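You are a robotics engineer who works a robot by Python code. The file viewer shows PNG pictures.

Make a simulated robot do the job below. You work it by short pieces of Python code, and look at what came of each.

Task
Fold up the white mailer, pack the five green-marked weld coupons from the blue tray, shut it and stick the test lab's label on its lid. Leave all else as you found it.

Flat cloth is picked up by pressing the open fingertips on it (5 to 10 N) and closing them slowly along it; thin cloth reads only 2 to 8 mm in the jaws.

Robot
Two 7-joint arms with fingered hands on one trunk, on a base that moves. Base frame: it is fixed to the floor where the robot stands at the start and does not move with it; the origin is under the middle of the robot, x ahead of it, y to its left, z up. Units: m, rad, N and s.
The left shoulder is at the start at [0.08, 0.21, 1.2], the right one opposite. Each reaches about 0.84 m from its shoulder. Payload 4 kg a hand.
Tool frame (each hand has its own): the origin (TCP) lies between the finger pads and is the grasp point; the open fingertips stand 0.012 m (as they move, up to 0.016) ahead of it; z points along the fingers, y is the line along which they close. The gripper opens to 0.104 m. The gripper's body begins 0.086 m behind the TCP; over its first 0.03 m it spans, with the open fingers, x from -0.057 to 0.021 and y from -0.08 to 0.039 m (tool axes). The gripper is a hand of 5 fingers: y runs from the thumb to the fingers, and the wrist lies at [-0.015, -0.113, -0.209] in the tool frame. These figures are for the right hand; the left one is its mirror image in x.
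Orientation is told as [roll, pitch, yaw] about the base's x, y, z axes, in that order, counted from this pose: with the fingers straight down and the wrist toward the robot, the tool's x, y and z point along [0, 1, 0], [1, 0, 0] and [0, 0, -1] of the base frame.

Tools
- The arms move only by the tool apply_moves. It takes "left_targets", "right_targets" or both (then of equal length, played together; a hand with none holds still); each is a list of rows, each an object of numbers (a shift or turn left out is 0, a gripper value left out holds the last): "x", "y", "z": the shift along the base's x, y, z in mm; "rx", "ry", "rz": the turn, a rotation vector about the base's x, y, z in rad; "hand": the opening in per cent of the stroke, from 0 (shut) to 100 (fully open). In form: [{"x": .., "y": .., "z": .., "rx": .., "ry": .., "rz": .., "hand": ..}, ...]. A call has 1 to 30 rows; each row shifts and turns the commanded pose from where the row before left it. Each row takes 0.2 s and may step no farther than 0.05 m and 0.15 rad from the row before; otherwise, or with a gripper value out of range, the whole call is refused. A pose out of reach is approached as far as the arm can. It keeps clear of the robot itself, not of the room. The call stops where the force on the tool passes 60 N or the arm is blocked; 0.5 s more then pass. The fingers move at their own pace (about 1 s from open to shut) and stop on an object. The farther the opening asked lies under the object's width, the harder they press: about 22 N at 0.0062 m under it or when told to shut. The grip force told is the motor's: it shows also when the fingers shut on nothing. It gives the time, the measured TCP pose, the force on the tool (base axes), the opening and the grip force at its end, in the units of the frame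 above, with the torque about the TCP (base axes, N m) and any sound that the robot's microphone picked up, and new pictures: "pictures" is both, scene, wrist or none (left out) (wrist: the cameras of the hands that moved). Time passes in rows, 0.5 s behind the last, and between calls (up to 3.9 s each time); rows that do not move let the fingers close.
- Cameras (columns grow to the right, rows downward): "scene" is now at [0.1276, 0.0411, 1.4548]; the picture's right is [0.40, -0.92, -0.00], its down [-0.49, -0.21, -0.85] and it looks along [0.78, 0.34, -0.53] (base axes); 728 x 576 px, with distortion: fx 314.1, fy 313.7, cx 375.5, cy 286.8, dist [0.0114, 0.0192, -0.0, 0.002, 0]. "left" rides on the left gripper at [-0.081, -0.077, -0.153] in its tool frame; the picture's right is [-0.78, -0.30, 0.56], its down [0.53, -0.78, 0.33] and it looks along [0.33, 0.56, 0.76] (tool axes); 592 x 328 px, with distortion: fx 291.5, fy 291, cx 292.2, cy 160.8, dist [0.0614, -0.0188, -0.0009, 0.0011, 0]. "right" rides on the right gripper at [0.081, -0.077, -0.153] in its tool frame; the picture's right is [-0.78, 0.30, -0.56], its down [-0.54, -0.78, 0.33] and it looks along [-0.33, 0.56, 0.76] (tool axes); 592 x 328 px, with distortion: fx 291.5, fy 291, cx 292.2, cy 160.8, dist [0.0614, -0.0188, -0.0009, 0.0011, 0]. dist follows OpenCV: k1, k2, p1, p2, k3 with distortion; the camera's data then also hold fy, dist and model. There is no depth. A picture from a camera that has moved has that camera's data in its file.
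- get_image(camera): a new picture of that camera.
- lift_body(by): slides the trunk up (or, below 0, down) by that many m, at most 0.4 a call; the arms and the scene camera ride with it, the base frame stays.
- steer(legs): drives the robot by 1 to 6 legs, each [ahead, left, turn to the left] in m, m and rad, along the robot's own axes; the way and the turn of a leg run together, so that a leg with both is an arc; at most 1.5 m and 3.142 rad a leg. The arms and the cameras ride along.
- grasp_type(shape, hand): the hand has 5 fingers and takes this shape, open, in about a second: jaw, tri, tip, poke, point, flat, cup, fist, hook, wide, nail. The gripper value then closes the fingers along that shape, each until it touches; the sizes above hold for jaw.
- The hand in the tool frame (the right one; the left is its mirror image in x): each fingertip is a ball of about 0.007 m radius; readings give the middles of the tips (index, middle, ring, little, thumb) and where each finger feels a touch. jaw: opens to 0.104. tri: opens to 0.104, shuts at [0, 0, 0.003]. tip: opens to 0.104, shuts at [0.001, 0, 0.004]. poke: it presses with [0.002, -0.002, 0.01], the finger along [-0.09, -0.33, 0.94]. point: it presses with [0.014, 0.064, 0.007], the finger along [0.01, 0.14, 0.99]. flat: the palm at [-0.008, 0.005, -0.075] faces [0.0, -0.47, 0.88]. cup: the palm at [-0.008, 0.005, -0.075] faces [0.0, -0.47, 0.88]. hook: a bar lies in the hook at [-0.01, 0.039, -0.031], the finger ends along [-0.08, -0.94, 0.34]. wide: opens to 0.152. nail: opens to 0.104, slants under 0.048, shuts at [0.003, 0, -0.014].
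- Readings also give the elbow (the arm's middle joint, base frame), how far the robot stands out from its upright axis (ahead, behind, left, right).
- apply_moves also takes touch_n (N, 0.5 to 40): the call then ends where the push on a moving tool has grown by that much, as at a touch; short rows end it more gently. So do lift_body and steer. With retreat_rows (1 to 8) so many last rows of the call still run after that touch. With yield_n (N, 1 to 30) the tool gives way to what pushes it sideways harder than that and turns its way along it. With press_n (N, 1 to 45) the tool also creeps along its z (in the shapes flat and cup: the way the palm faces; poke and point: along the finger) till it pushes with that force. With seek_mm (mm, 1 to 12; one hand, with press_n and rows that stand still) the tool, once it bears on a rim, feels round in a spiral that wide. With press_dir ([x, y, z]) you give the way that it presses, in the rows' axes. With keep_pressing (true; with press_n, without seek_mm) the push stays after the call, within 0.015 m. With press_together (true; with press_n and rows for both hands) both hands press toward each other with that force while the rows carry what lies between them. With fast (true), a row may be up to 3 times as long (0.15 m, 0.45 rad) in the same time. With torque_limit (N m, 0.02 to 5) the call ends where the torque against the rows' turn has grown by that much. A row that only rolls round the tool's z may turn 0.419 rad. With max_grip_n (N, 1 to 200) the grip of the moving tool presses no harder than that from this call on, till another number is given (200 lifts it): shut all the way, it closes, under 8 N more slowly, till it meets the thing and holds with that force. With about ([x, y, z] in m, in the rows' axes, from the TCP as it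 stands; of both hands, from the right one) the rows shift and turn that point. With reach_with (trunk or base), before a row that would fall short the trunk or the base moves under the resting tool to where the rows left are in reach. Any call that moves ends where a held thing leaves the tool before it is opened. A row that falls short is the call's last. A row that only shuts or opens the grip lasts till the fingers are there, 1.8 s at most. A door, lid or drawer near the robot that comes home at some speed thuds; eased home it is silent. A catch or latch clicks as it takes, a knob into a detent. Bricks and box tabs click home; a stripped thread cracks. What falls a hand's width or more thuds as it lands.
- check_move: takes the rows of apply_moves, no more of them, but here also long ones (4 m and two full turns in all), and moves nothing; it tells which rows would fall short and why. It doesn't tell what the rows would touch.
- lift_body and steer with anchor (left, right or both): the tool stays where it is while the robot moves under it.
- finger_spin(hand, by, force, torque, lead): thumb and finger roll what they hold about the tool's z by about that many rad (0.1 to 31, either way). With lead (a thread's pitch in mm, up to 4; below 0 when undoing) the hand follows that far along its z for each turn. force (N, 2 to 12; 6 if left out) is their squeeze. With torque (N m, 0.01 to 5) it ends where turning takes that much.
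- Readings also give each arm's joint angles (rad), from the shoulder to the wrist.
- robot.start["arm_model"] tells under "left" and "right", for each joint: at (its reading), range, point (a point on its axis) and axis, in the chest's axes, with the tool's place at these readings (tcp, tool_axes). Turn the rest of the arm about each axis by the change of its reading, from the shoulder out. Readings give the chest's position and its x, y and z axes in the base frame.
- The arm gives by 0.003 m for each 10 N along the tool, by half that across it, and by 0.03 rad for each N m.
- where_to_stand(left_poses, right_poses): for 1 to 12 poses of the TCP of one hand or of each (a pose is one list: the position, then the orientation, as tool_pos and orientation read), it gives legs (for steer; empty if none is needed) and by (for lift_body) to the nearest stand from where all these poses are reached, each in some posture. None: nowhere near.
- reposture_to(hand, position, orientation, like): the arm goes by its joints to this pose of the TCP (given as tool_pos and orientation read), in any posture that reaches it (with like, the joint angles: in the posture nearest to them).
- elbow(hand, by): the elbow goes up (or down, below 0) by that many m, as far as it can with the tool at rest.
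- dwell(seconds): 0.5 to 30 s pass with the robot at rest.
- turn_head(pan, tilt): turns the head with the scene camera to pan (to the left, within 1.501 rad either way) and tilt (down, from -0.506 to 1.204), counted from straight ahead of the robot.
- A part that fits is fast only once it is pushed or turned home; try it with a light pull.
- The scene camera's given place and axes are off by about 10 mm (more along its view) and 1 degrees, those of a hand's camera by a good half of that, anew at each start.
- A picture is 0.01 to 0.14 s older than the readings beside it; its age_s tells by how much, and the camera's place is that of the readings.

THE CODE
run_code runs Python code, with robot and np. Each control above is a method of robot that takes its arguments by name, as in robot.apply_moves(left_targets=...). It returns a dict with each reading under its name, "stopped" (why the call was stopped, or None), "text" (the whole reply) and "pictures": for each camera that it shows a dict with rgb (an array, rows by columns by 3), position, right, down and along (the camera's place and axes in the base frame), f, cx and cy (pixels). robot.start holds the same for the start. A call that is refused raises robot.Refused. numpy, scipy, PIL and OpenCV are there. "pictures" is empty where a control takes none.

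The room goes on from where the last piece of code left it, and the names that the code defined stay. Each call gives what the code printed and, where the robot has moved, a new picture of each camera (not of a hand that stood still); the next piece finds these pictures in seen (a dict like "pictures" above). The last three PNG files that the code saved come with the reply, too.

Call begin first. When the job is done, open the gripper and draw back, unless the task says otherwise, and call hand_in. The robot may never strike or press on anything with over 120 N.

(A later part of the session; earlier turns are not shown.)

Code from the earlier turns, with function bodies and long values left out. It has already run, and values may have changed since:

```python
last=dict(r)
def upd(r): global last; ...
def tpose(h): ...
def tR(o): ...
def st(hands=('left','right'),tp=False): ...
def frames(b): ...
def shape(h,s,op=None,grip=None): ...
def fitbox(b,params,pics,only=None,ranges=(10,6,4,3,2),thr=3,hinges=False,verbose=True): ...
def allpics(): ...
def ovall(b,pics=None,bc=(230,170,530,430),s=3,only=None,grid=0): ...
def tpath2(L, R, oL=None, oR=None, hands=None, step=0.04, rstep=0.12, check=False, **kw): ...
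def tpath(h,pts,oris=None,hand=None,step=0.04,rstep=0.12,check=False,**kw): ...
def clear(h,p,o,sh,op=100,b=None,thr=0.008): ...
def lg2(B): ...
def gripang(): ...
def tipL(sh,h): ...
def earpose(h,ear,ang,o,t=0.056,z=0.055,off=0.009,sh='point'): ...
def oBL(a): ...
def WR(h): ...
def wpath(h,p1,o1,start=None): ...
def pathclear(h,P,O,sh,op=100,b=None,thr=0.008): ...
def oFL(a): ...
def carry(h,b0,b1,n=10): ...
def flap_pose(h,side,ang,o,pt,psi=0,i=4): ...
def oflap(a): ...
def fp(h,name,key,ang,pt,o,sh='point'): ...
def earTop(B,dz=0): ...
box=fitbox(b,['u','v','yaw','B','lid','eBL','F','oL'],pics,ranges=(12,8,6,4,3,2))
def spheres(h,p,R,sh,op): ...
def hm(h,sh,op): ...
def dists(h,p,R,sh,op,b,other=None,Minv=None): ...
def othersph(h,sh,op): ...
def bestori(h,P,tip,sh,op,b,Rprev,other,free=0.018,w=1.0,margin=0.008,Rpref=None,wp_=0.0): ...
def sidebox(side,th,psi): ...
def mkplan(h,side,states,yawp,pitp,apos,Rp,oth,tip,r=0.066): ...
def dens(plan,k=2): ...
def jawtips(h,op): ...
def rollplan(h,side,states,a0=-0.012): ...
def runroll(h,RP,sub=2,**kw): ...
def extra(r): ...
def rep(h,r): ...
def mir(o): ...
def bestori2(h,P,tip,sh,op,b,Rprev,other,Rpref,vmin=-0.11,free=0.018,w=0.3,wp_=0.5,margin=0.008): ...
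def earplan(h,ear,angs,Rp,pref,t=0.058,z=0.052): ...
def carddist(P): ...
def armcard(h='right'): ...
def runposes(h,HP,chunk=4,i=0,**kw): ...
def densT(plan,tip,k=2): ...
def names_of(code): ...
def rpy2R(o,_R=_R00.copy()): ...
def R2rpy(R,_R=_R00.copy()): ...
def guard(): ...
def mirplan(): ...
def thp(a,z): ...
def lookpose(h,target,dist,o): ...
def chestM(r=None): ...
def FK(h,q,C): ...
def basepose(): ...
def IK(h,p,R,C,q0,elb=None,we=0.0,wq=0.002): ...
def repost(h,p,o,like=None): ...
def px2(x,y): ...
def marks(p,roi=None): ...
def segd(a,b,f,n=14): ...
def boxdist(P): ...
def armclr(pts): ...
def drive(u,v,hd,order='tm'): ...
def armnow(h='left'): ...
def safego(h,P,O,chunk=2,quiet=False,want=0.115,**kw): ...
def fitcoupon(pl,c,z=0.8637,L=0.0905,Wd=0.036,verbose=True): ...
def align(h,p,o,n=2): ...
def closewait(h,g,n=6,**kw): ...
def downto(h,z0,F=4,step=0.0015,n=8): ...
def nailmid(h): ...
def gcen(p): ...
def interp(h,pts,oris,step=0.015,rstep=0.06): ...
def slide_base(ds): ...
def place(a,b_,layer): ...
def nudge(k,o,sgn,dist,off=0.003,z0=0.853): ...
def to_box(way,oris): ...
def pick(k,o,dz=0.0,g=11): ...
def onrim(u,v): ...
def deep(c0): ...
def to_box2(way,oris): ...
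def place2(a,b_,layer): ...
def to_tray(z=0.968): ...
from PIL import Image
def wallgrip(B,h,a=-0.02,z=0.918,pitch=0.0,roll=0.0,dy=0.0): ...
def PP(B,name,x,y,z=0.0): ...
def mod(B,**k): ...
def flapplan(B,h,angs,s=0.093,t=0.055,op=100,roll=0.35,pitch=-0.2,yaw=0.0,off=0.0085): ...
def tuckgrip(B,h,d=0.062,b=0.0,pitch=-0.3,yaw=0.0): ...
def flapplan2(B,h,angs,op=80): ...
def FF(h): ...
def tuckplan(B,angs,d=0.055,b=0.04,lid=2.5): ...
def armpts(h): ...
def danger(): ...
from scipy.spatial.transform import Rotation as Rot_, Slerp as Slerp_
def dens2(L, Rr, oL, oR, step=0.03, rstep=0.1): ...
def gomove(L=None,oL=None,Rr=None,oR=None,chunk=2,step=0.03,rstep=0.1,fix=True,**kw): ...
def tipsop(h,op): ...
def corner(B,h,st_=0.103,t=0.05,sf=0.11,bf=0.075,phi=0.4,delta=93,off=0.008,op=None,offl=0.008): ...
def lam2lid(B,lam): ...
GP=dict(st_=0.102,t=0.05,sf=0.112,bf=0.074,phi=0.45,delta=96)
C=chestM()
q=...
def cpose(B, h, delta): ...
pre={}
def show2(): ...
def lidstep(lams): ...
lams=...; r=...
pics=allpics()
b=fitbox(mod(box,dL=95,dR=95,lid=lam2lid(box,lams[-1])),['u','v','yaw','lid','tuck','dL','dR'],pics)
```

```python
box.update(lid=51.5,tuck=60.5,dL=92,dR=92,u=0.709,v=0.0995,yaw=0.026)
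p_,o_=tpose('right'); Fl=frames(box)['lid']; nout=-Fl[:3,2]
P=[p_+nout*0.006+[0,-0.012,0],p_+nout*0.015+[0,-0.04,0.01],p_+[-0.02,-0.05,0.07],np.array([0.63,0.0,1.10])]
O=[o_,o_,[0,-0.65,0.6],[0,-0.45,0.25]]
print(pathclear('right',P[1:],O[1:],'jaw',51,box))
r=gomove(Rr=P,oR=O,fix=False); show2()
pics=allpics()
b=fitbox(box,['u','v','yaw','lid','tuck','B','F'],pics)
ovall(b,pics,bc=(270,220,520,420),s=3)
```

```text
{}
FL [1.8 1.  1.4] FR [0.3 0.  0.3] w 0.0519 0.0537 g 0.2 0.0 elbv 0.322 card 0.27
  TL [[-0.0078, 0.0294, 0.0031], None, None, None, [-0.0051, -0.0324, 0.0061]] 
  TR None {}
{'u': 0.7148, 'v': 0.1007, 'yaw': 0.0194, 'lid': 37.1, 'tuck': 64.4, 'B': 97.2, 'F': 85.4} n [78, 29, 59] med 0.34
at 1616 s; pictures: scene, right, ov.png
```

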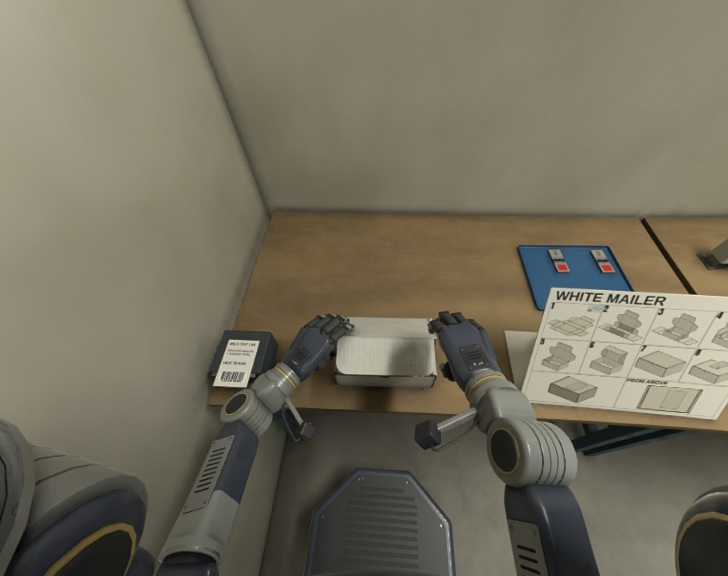

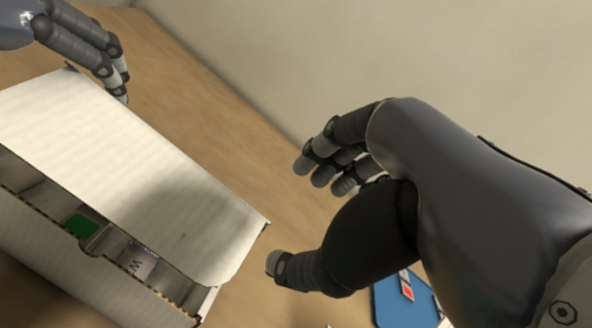

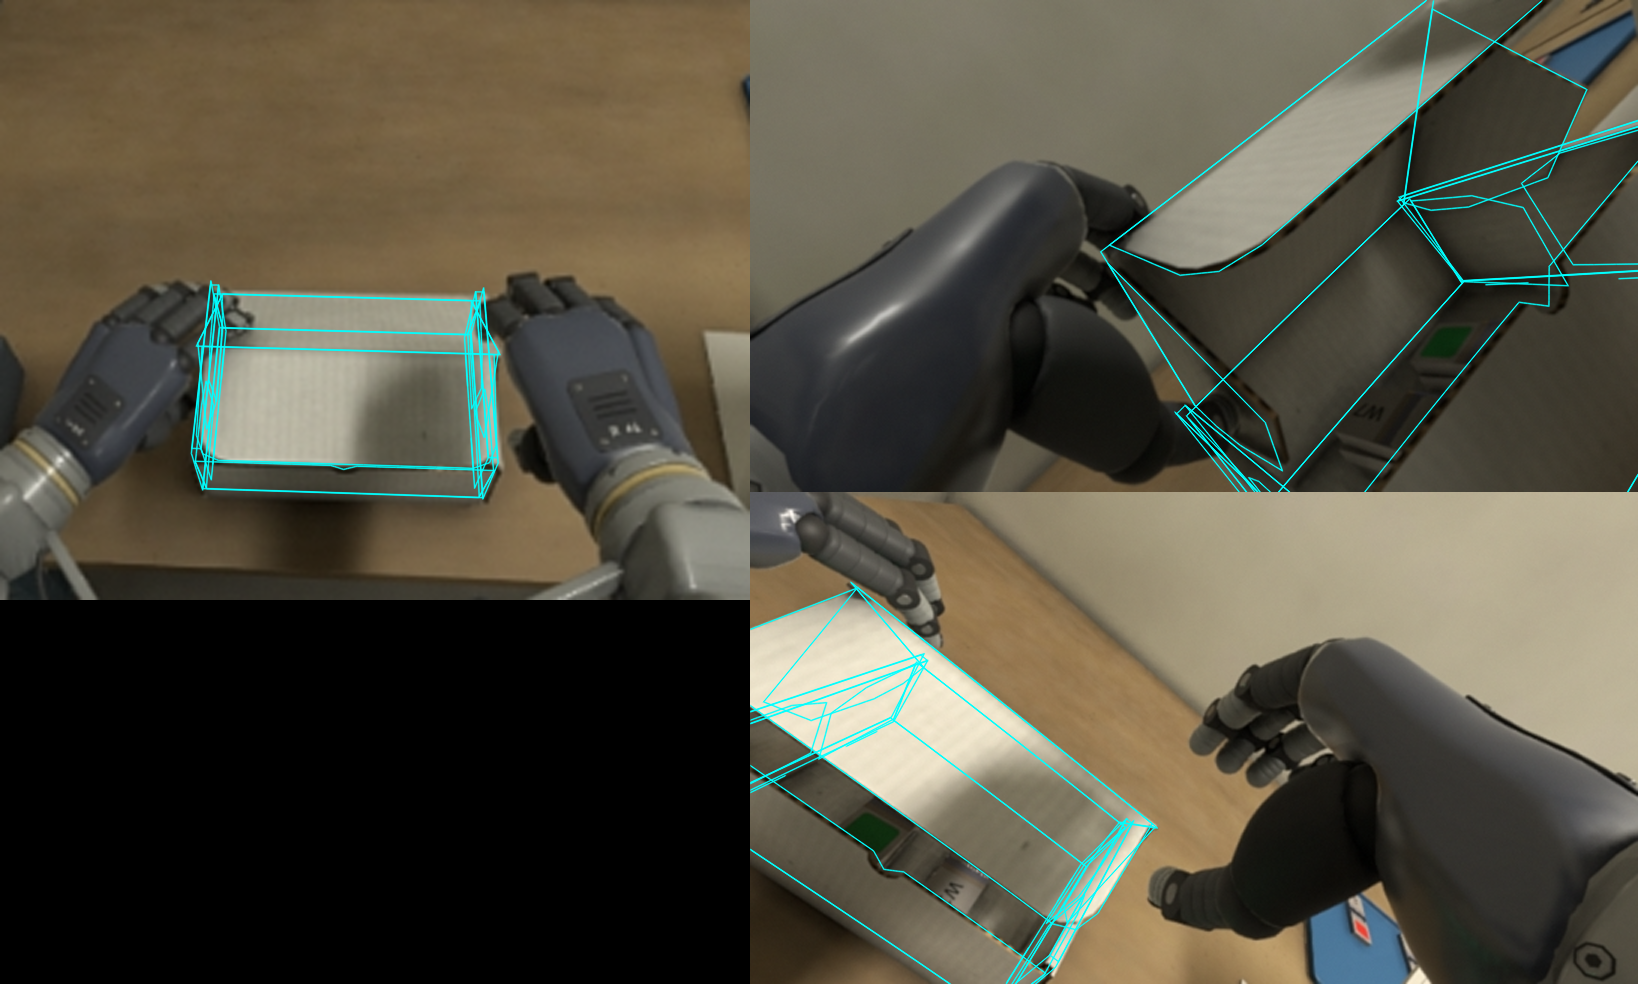

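```python
b=fitbox(mod(box,B=89,lid=47),['lid','tuck'],pics); 
box.update(B=89,lid=48.0,tuck=62)
fL=np.array(last['left_fingertips'][0]); print(fL)
p_,o_=tpose('left'); Pix=p_+tR(o_)@fL; print(Pix,(np.linalg.inv(frames(box)['lid'])@np.r_[Pix,1]).round(4))
Os=[[0.05,-0.72,-0.9],[0.0,-0.55,-1.1],[0,-0.3,-1.3],[0,-0.1,-1.45]]
for o in Os:
    p=Pix-tR(o)@fL; print(o,p.round(3),clear('left',p,o,'jaw',51,box,thr=0.012))
C=chestM(); q=np.array(last['left_joint angles'])
for o in Os:
    q,J,e1,e2=IK('left',Pix-tR(o)@fL,tR(o),C,q); print(q.round(2),J[3].round(2),J[5].round(2),e1)
```

```text
Traceback (most recent call last):
  File "code223", line 2, in <module>
    b=fitbox(mod(box,B=89,lid=47),['lid','tuck'],pics);
             ~~~^^^^^^^^^^^^^^^^^
TypeError: mod() got multiple values for argument 'B'
at 1616 s; pictures: none, as the robot has not moved
```

```python
def mod(_B,**k):
    D=dict(_B); D.update(k); return D
b=fitbox(mod(box,B=89,lid=47),['lid','tuck'],pics); 
box.update(B=89,lid=48.0,tuck=62)
fL=np.array(last['left_fingertips'][0]); print(fL)
p_,o_=tpose('left'); Pix=p_+tR(o_)@fL; print(Pix,(np.linalg.inv(frames(box)['lid'])@np.r_[Pix,1]).round(4))
Os=[[0.05,-0.72,-0.9],[0.0,-0.55,-1.1],[0,-0.3,-1.3],[0,-0.1,-1.45]]
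for o in Os:
    p=Pix-tR(o)@fL; print(o,p.round(3),clear('left',p,o,'jaw',51,box,thr=0.012))
C=chestM(); q=np.array(last['left_joint angles'])
for o in Os:
    q,J,e1,e2=IK('left',Pix-tR(o)@fL,tR(o),C,q); print(q.round(2),J[3].round(2),J[5].round(2),e1)
```

```text
{'lid': 47.7, 'tuck': 58.8} n [76, 18, 54] med 0.52
[-0.006   0.0334  0.0046]
[0.7065 0.1744 1.0136] [ 0.1113  0.0749 -0.0065  1.    ]
[0.05, -0.72, -0.9] [0.693 0.2   0.995] [('index', 'lid', -3), ('index', 'tuck', 5), ('index', 'dL', 10), ('middle', 'lid', 7), ('thumb', 'dL', 8)]
[0.0, -0.55, -1.1] [0.698 0.205 1.   ] [('index', 'lid', -3), ('middle', 'lid', 8)]
[0, -0.3, -1.3] [0.703 0.208 1.008] [('index', 'lid', -3), ('middle', 'lid', 9)]
[0, -0.1, -1.45] [0.708 0.209 1.015] [('index', 'lid', -3), ('middle', 'lid', 9)]
[-0.28 -0.22  0.49  1.55  1.56 -1.06 -1.74] [0.27 0.31 1.12] [0.56 0.38 1.08] 4.058836413664088e-08
[-0.2   0.01  0.56  1.52  1.19 -1.44 -1.57] [0.34 0.29 1.11] [0.62 0.4  1.12] 1.2437415984831032e-07
[-0.16  0.21  0.48  1.52  0.86 -1.68 -1.49] [0.39 0.28 1.11] [0.67 0.38 1.17] 6.654204254804717e-08
[-0.16  0.33  0.37  1.5   0.64 -1.81 -1.48] [0.43 0.28 1.12] [0.71 0.34 1.21] 3.3328531567741885e-08
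at 1616 s; pictures: none, as the robot has not moved
```

```python
def slerpo(o0,o1,n):
    R0_=tR(o0); rv=Rot_.from_matrix(tR(o1)@R0_.T).as_rotvec()
    return [list(R2rpy(Rot_.from_rotvec(rv*k/n).as_matrix()@R0_)) for k in range(1,n+1)]
oo=[]; prev=tpose('left')[1]
for o in Os: oo+=slerpo(prev,o,4); prev=o
for i in range(0,len(oo),4):
    r=gomove([Pix-tR(o)@fL for o in oo[i:i+4]],oo[i:i+4],chunk=2)
    show2()
    if r['stopped'] or danger(): break
st(('left',))
pics=allpics()
b=fitbox(mod(box,tuck=60),['u','v','yaw','lid','tuck'],pics)
ovall(b,pics,bc=(270,220,520,420),s=3)
```

```text
FL [ 0.8 -0.1  2.1] FR [0.2 0.5 0.2] w 0.0531 0.0537 g 0.1 0.1 elbv 0.328 card 0.27
  TL [[-0.0089, 0.0297, 0.0061], None, None, None, None] 
  TR None {}
FL [ 0.4 -0.5  1.2] FR [-0.3 -0.9  0.3] w 0.0526 0.0537 g 0.1 0.1 elbv 0.291 card 0.268
  TL [[-0.0083, 0.0288, 0.0055], None, None, None, None] 
  TR None {}
FL [1.  0.5 1. ] FR [0.1 0.8 0. ] w 0.0523 0.0537 g 0.0 0.1 elbv 0.266 card 0.268
  TL [[-0.0092, 0.0356, 0.0119], None, None, None, None] 
  TR None {}
FL [ 0.5 -0.   0.9] FR [-0.1 -1.4 -0.2] w 0.0527 0.0537 g 0.1 0.0 elbv 0.256 card 0.268
  TL [[-0.0103, 0.0345, 0.012], None, None, None, None] 
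  TR None {}
t 1622.9 stopped None
left jaw p [0.7074 0.2065 1.0149] o [-0.001 -0.103 -1.454] F [ 0.5 -0.   0.9] w 0.0527 g 0.1 q [-0.354, 0.354, 0.628, 1.517, 0.564, -1.854, -1.531] elb [0.432 0.258 1.124]
   left_touch : [[-0.0103, 0.0345, 0.012], None, None, None, None]
   left joints allow a turn about the tool's z of : [0.349, -4.887]
   stops so far : 1
{'u': 0.7091, 'v': 0.1013, 'yaw': 0.0294, 'lid': 49.9, 'tuck': 57.2} n [54, 29, 57] med 0.25
at 1623 s; pictures: scene, left, ov.png
```

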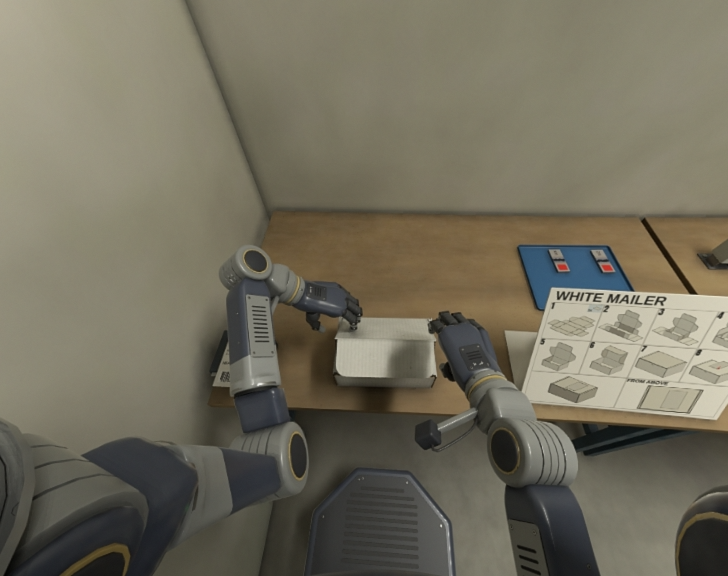

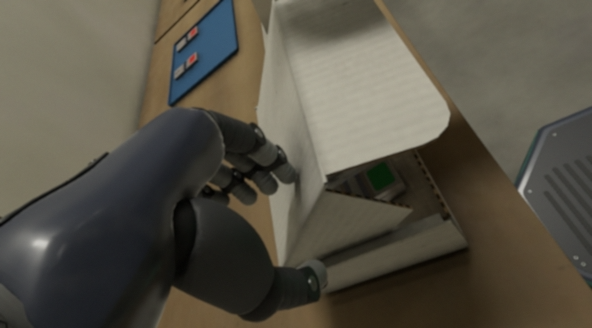

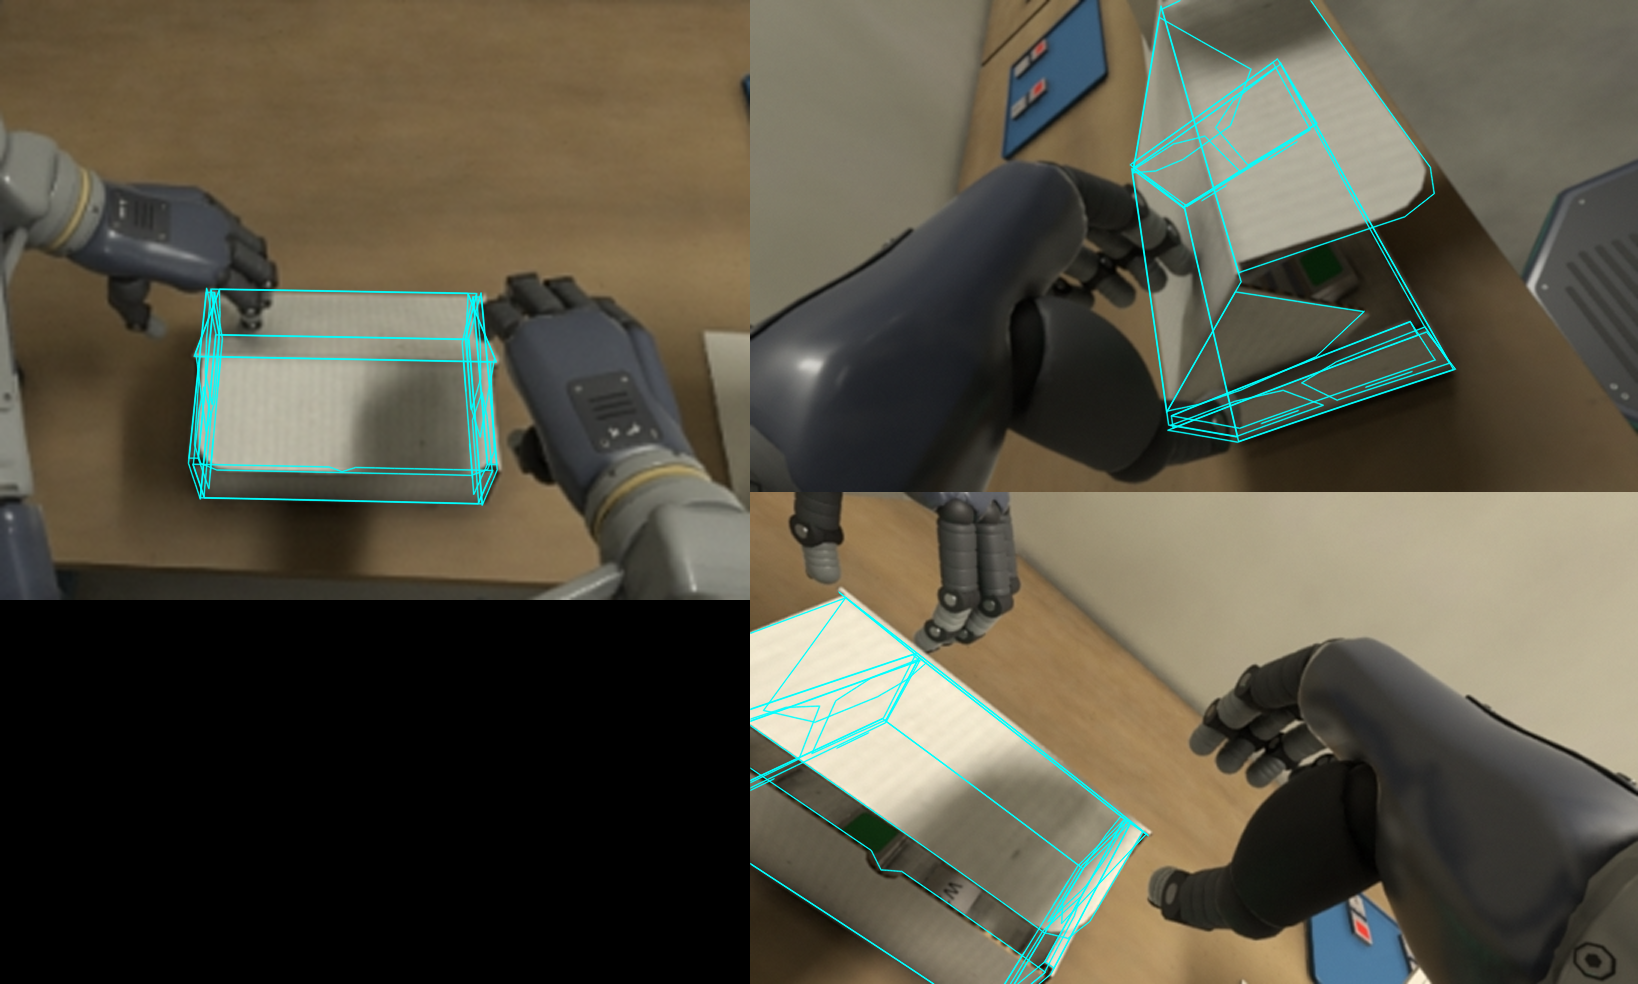

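```python
box.update(u=0.709,v=0.1003,yaw=0.027,lid=48.6,tuck=60,B=89,F=88.5)
shape('right','jaw',100,5)
thR=np.array(last['right_fingertips'][4]); print(thR)
def thumbpose(B,tau,lid=None,d=0.052,bb=-0.025):
    D=mod(B,tuck=tau) if lid is None else mod(B,tuck=tau,lid=lid)
    P=PP(D,'tuck',d,bb,-0.008); o=[0,float(np.interp(tau,[55,105],[-0.3,-0.5])),B['yaw']]
    return P-tR(o)@thR,o,D
def tipgap(D):
    tp=PP(D,'tuck',0.076,0,-0.001); w=PP(D,'F',0,0,0)
    Mi=np.linalg.inv(frames(D)['base']); return (Mi@np.r_[tp,1])[:3].round(4)
for tau,lid in [(45,None),(60,None),(75,None),(90,None),(100,None),(108,None),(108,55),(108,60),(108,63),(108,66)]:
    p,o,D=thumbpose(box,tau,lid); print(tau,lid,p.round(3),'tip',tipgap(D),clear('right',p,o,'jaw',100,D,thr=0.01))
p0,o0,_=thumbpose(box,45)
P=[np.array([0.65,0.05,1.10]),p0+[0,0,0.02]];O=[[0,-0.35,0.1],o0]
print(pathclear('right',P,O,'jaw',100,box))
r=gomove(Rr=P,oR=O,fix=False); st(('right',))
```

```text
[ 0.0002 -0.0603  0.0018]
45 None [0.683 0.074 1.057] tip [-0.1074 -0.      0.177 ] [('thumb', 'tuck', 0)]
60 None [0.683 0.074 1.044] tip [-0.1041 -0.      0.1574] [('thumb', 'tuck', -1)]
75 None [0.686 0.074 1.034] tip [-0.096  -0.      0.1393] [('thumb', 'tuck', -1)]
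90 None [0.691 0.075 1.026] tip [-0.0834 -0.      0.124 ] [('thumb', 'tuck', -1)]
100 None [0.696 0.075 1.021] tip [-0.073  -0.      0.1158] [('thumb', 'tuck', -1)]
108 None [0.702 0.075 1.018] tip [-0.0637 -0.      0.1106] [('thumb', 'tuck', -1)]
108 55 [0.696 0.075 1.002] tip [-0.0661 -0.      0.0948] [('thumb', 'tuck', -2)]
108 60 [0.694 0.075 0.99 ] tip [-0.0668 -0.      0.0824] [('thumb', 'tuck', -2)]
108 63 [0.692 0.075 0.982] tip [-0.0667 -0.      0.0749] [('thumb', 'tuck', -2)]
108 66 [0.692 0.075 0.975] tip [-0.0662 -0.      0.0674] [('thumb', 'F', 5), ('thumb', 'tuck', -2)]
{}
t 1626.3 stopped None
right jaw p [0.6844 0.0753 1.0769] o [-0.001 -0.297  0.027] F [-0.4 -0.1  0.2] w 0.1011 g 0.0 q [0.822, -0.433, -1.353, 1.986, -0.777, -0.967, 0.401] elb [ 0.243 -0.037  1.142]
   left_touch : [[-0.0108, 0.0352, 0.0113], None, None, None, None]
   right joints allow a turn about the tool's z of : [0.0, -4.712]
   stops so far : 1
at 1626 s; pictures: scene, right
```

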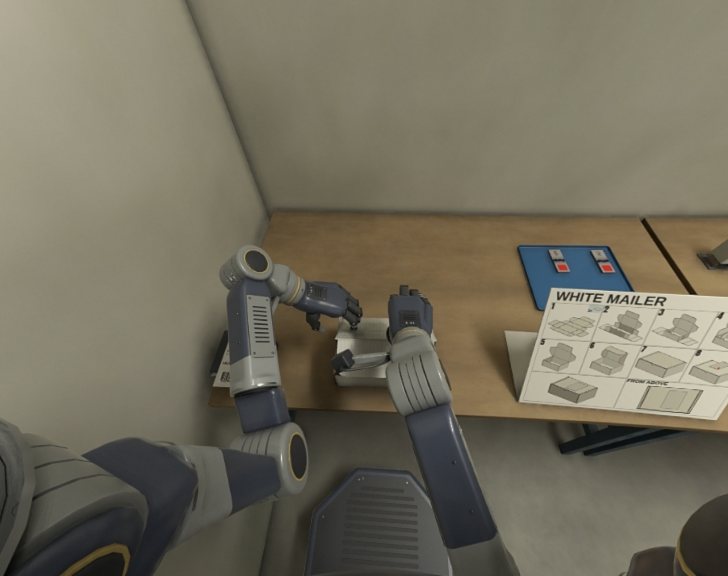

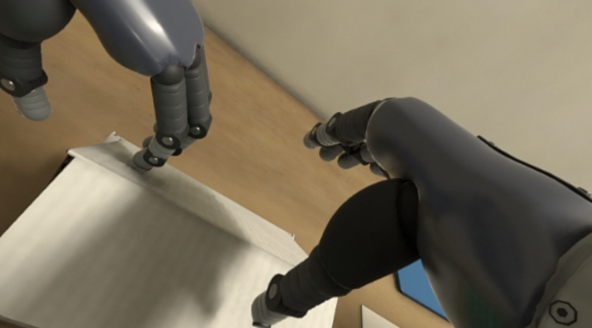

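```python
pl=[thumbpose(box,t) for t in (50,60,75,90,105)]+[thumbpose(box,108,65)]
print(tpath('right',[x[0] for x in pl],[x[1] for x in pl],check=True)[:200])
for taus in ([45,52,60,66],[72,78,84],[90,95],[100,105]):
    pl=[thumbpose(box,t) for t in taus]
    r=tpath('right',[x[0] for x in pl],[x[1] for x in pl]); print(taus[-1],r['stopped'],danger()); show2()
    if r['stopped'] or np.linalg.norm(FF('right'))>10: break
st()
pics=allpics()
b=fitbox(mod(box,tuck=103),['u','v','yaw','lid','tuck'],pics); print(tipgap(b))
ovall(b,pics,bc=(270,220,520,420),s=3)
```

```text
every row is in reach
right fingertips at the last pose, as now bent (base frame): [[0.747, -0.032, 1.002], [0.745, -0.049, 1.001], [0.742, -0.065, 1.005], [0.728, -0.079, 1.02], [0.642, -0.025, 0.945
66 None []
FL [-0.2 -0.2 -0.2] FR [-0.6  0.6  0.6] w 0.0525 0.0946 g 0.0 0.0 elbv 0.259 card 0.302
  TL None 
  TR [None, None, None, None, [0.0003, -0.0587, 0.0077]] {}
84 None []
FL [0.3 0.  0. ] FR [-2.2  0.3  2.3] w 0.0525 0.092 g 0.1 0.1 elbv 0.258 card 0.299
  TL None 
  TR [None, None, None, None, [0.0014, -0.0557, 0.0062]] {}
95 None []
FL [-0.2 -0.1 -0.5] FR [-2.9 -0.3  1.9] w 0.0525 0.0924 g 0.1 0.0 elbv 0.258 card 0.298
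  TL None 
  TR [None, None, None, None, [0.0002, -0.0556, 0.0062]] {}
105 None []
FL [-0.3 -0.   0.5] FR [-3.5 -1.6  2.1] w 0.0525 0.0918 g 0.1 0.0 elbv 0.258 card 0.296
  TL None 
  TR [None, None, None, None, [-0.0006, -0.0541, 0.006]] {}
t 1630.8 stopped None
left jaw p [0.7063 0.2076 1.0138] o [-0.003 -0.096 -1.451] F [-0.3 -0.   0.5] w 0.0525 g 0.1 q [-0.356, 0.354, 0.625, 1.513, 0.555, -1.847, -1.531] elb [0.428 0.259 1.126]
right jaw p [0.6989 0.0757 1.0197] o [ 0.004 -0.506  0.026] F [-3.5 -1.6  2.1] w 0.0918 g 0.0 q [0.646, -0.515, -1.021, 1.758, -1.154, -0.449, 0.805] elb [ 0.211 -0.039  1.159]
   right_touch : [None, None, None, None, [-0.0006, -0.0541, 0.006]]
   right joints allow a turn about the tool's z of : [0.0, -5.411]
   stops so far : 1
{'u': 0.71, 'v': 0.1007, 'yaw': 0.0255, 'lid': 49.7, 'tuck': 106.6} n [83, 62, 17] med 0.49
[-0.066  -0.      0.1087]
at 1631 s; pictures: scene, right, ov.png
```

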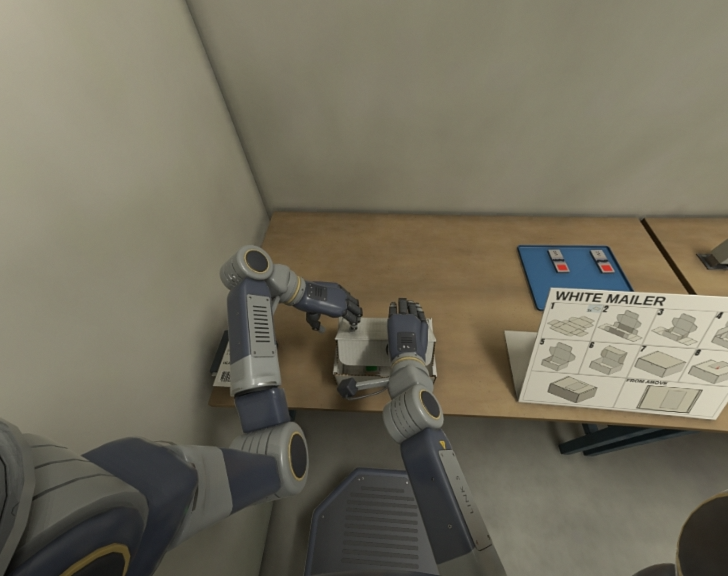

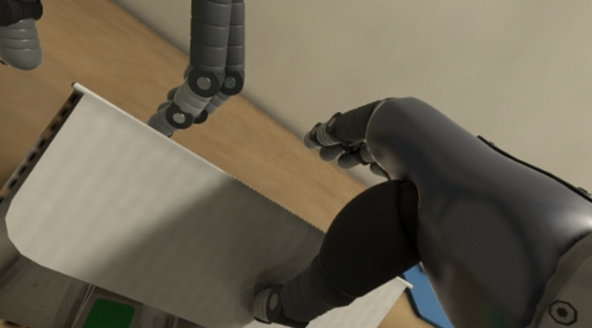

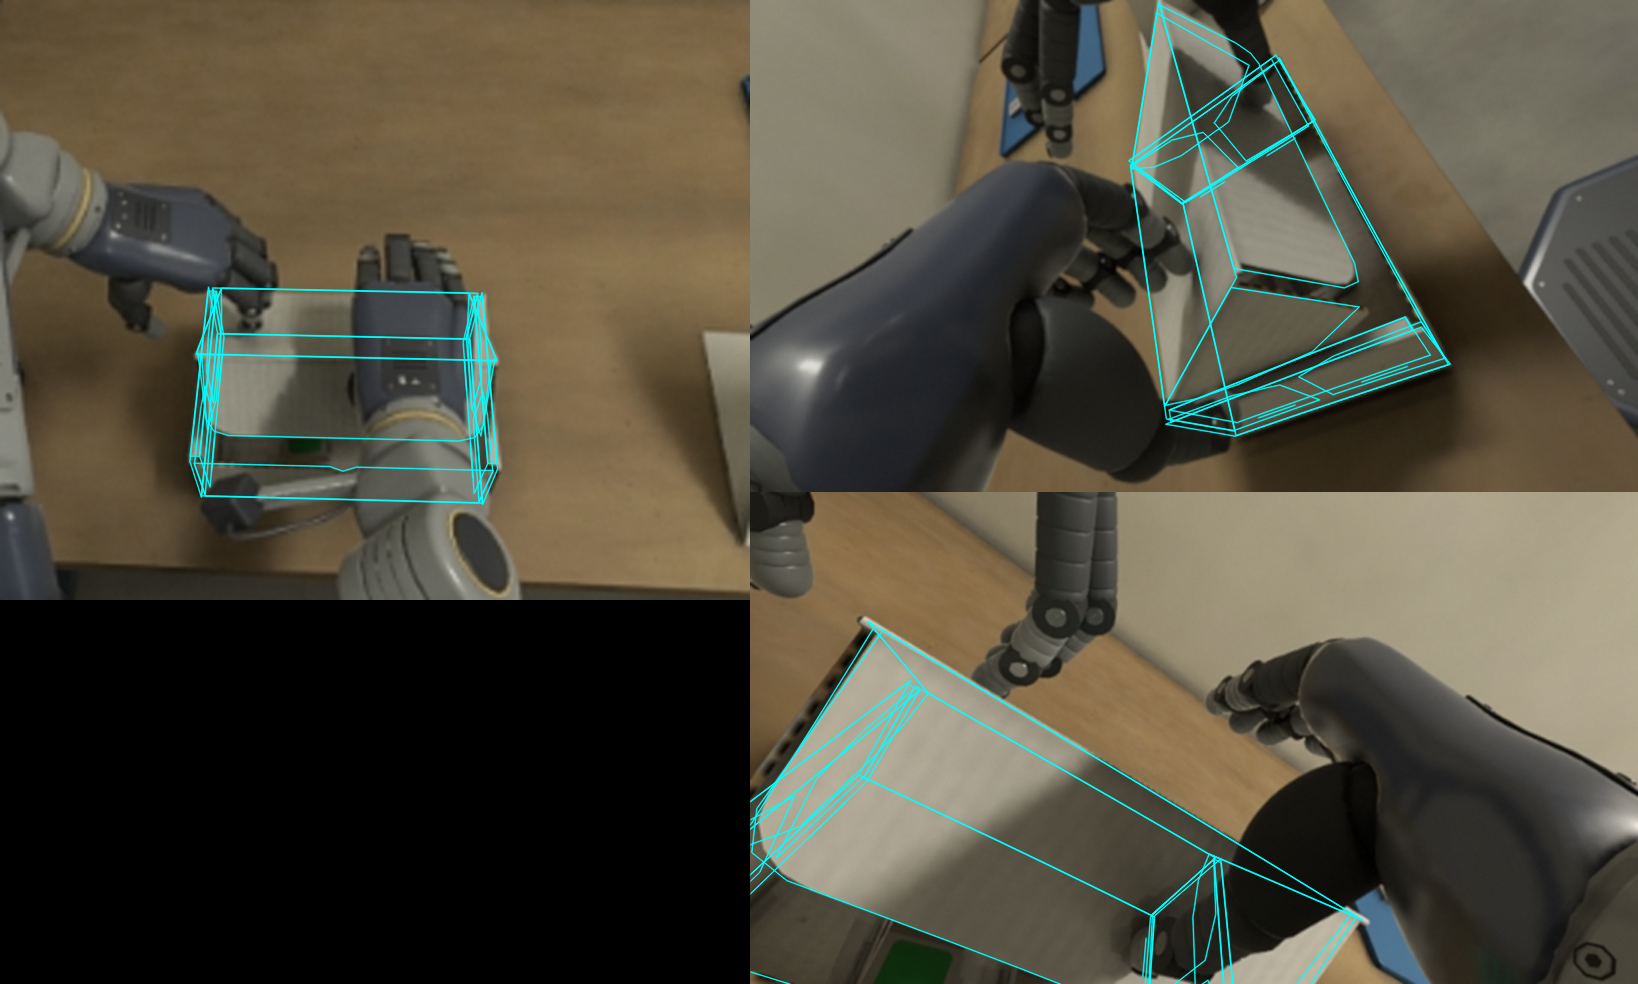

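```python
oLp=list(tpose('left')[1]); fL=np.array(last['left_fingertips'][0])
print((np.linalg.inv(frames(box)['lid'])@np.r_[tpose('left')[0]+tR(oLp)@fL,1]).round(4))
def leftpose(lid,s=0.111,bb=0.074,off=0.0075):
    return PP(mod(box,lid=lid),'lid',s,bb,-off)-tR(oLp)@fL
for lids in ([51,54,57],[59,61],[63,65]):
    pl=[thumbpose(box,105,l) for l in lids]
    r=tpath2([leftpose(l) for l in lids],[x[0] for x in pl],[oLp]*len(lids),[x[1] for x in pl]); print(lids[-1],r['stopped'],danger()); show2()
    if r['stopped'] or np.linalg.norm(FF('right'))>9 or np.linalg.norm(FF('left'))>7: break
pics=allpics()
b=fitbox(mod(box,tuck=106,lid=lids[-1]),['u','v','yaw','lid','tuck'],pics); print(tipgap(b))
ovall(b,pics,bc=(270,220,520,420),s=3)
Image.fromarray(pics[1]['rgb']).resize((1184,656),Image.LANCZOS).save('l.png')
```

```text
[ 0.1125  0.0737 -0.0059  1.    ]
57 None []
FL [ 0.8 -1.   0.8] FR [-2.2 -0.   2.1] w 0.0527 0.0918 g 0.1 0.1 elbv 0.261 card 0.295
  TL [[-0.0086, 0.0358, 0.0115], None, None, None, None] 
  TR [None, None, None, None, [0.0025, -0.0525, 0.0052]] {}
61 None []
FL [2.4 0.3 1.7] FR [-3.1  0.  -0.2] w 0.0524 0.0932 g 0.1 0.1 elbv 0.264 card 0.295
  TL [[-0.0101, 0.0356, 0.012], None, None, None, None] 
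  TR [None, None, None, None, [0.0008, -0.0545, 0.0049]] {}
65 None []
FL [0.1 0.5 1.9] FR [-2.5  1.3 -0.4] w 0.0532 0.0913 g 0.2 0.2 elbv 0.266 card 0.292
  TL [[-0.0096, 0.0371, 0.0119], None, None, None, None] 
  TR [None, None, None, None, [-0.0003, -0.0519, 0.0038]] {}
{'u': 0.7085, 'v': 0.0983, 'yaw': 0.0143, 'lid': 61.9, 'tuck': 99.9} n [77, 42, 21] med 0.47
[-0.0771  0.      0.0804]
at 1636 s; pictures: scene, right, left, ov.png, l.png
```

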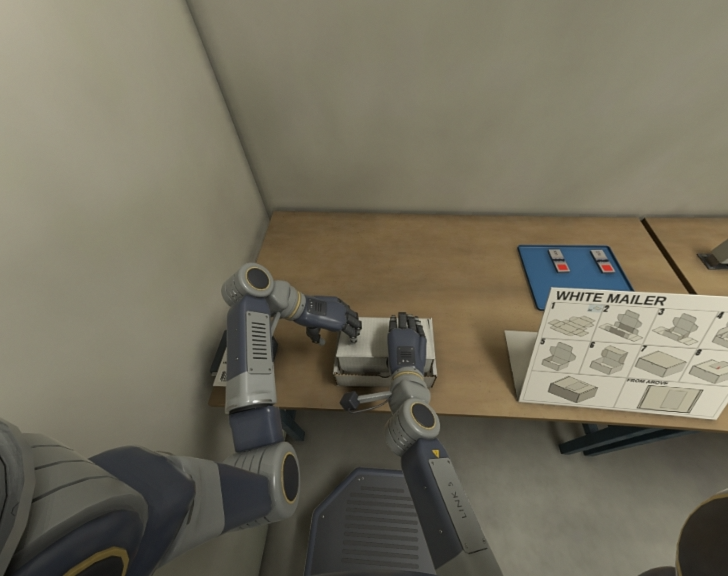

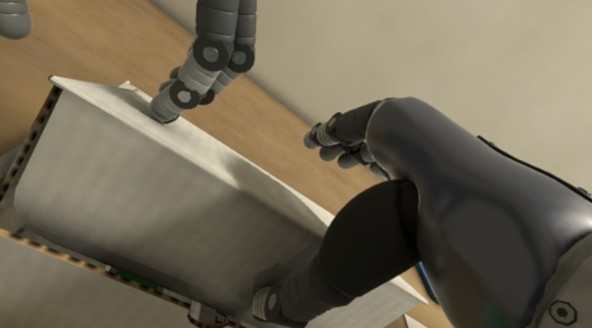

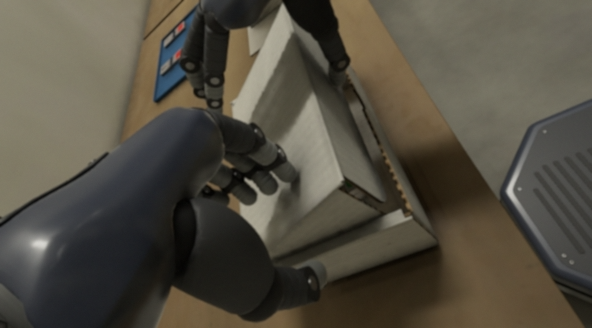

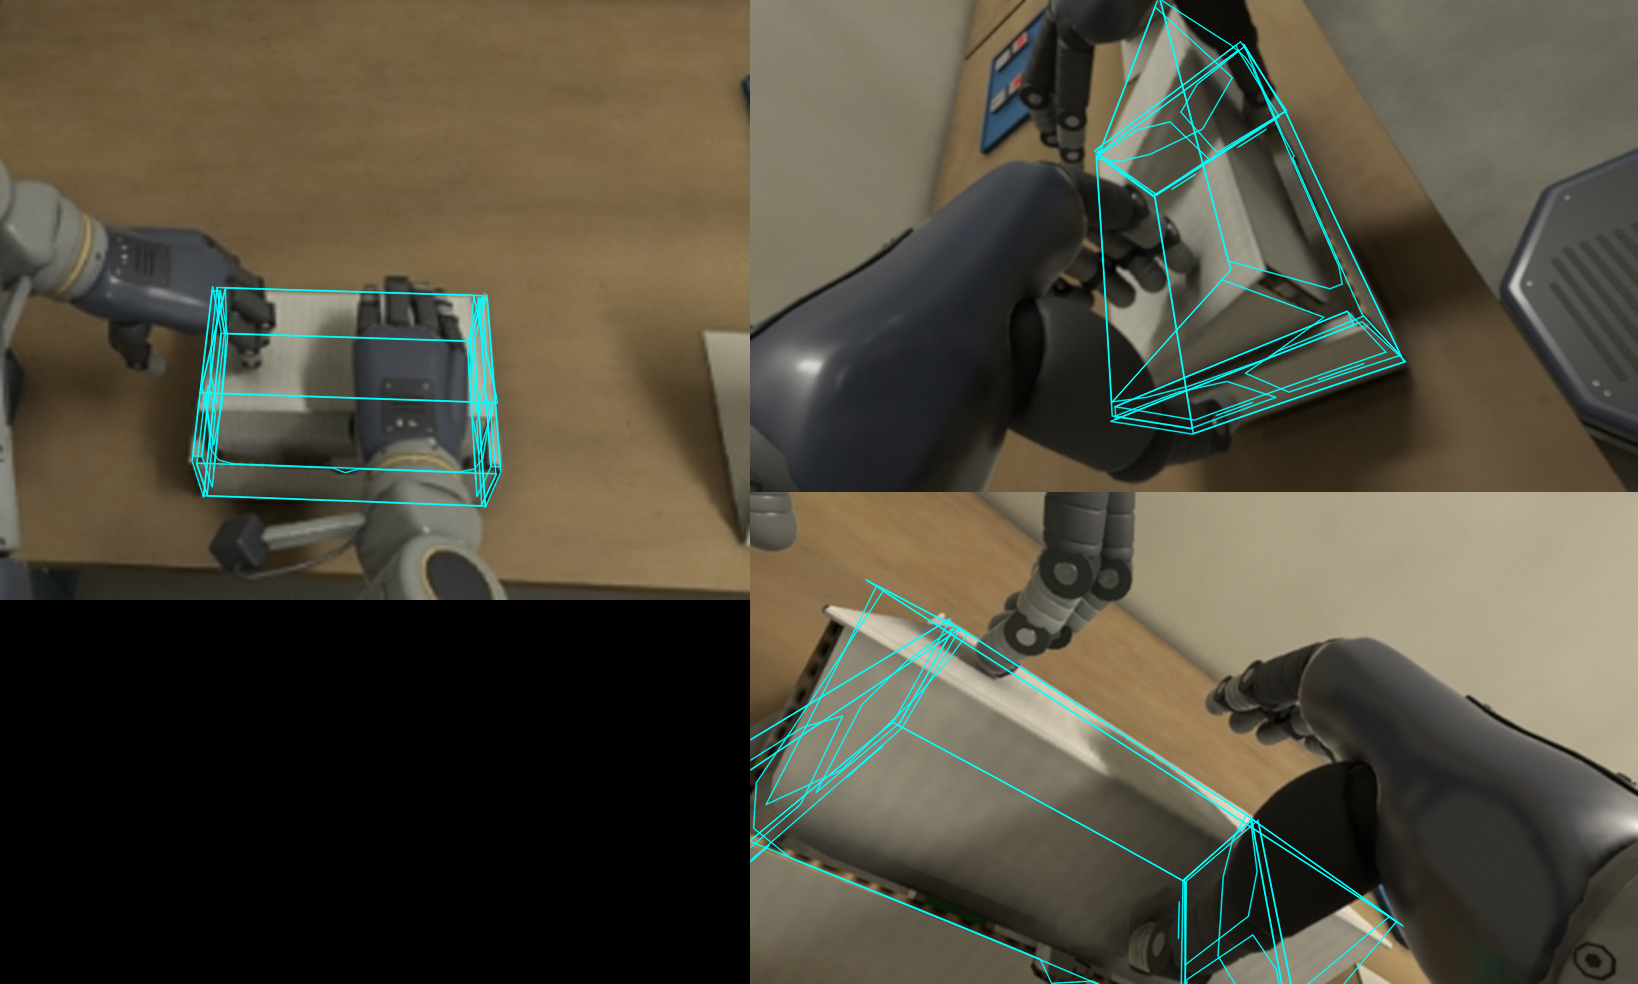

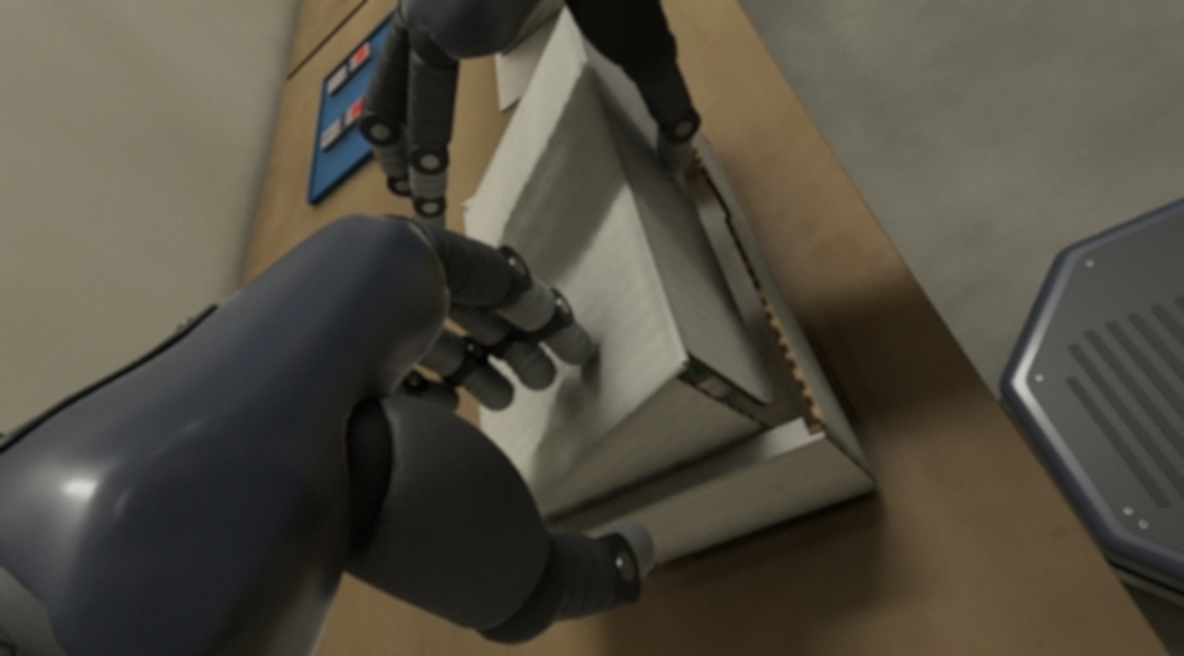

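```python
pr_,or_=tpose('right')
r=tpath2([leftpose(67),leftpose(69.5)],[pr_+[-0.002,0,0],pr_+[-0.005,0,0.001]],[oLp]*2,[or_]*2); show2()
r=tpath('right',[pr_+[-0.010,0,0.005],pr_+[-0.02,0,0.012],pr_+[-0.03,0,0.025]],[or_]*3); show2()
pics=allpics()
b=fitbox(mod(box,tuck=98,lid=69,B=91),['lid','tuck','B'],pics); print(tipgap(b))
ovall(b,pics,bc=(270,220,520,420),s=3)
Image.fromarray(pics[1]['rgb']).resize((1184,656),Image.LANCZOS).save('l.png')
```

```text
FL [1.5 2.3 2.8] FR [-2.9 -0.4 -1.3] w 0.0526 0.0911 g 0.1 0.0 elbv 0.267 card 0.292
  TL [[-0.0096, 0.0354, 0.0118], None, None, None, None] 
  TR [None, None, None, None, [0.0001, -0.0525, 0.0051]] {}
FL [1.3 0.1 3.1] FR [ 0.3 -0.1 -0.6] w 0.0533 0.1011 g 0.0 0.0 elbv 0.268 card 0.302
  TL [[-0.0101, 0.0358, 0.0115], None, None, None, None] 
  TR None {}
{'lid': 62.8, 'tuck': 104.4, 'B': 92.5} n [63, 44, 16] med 0.5
[-0.0757  0.      0.0673]
at 1640 s; pictures: scene, right, left, ov.png, l.png
```

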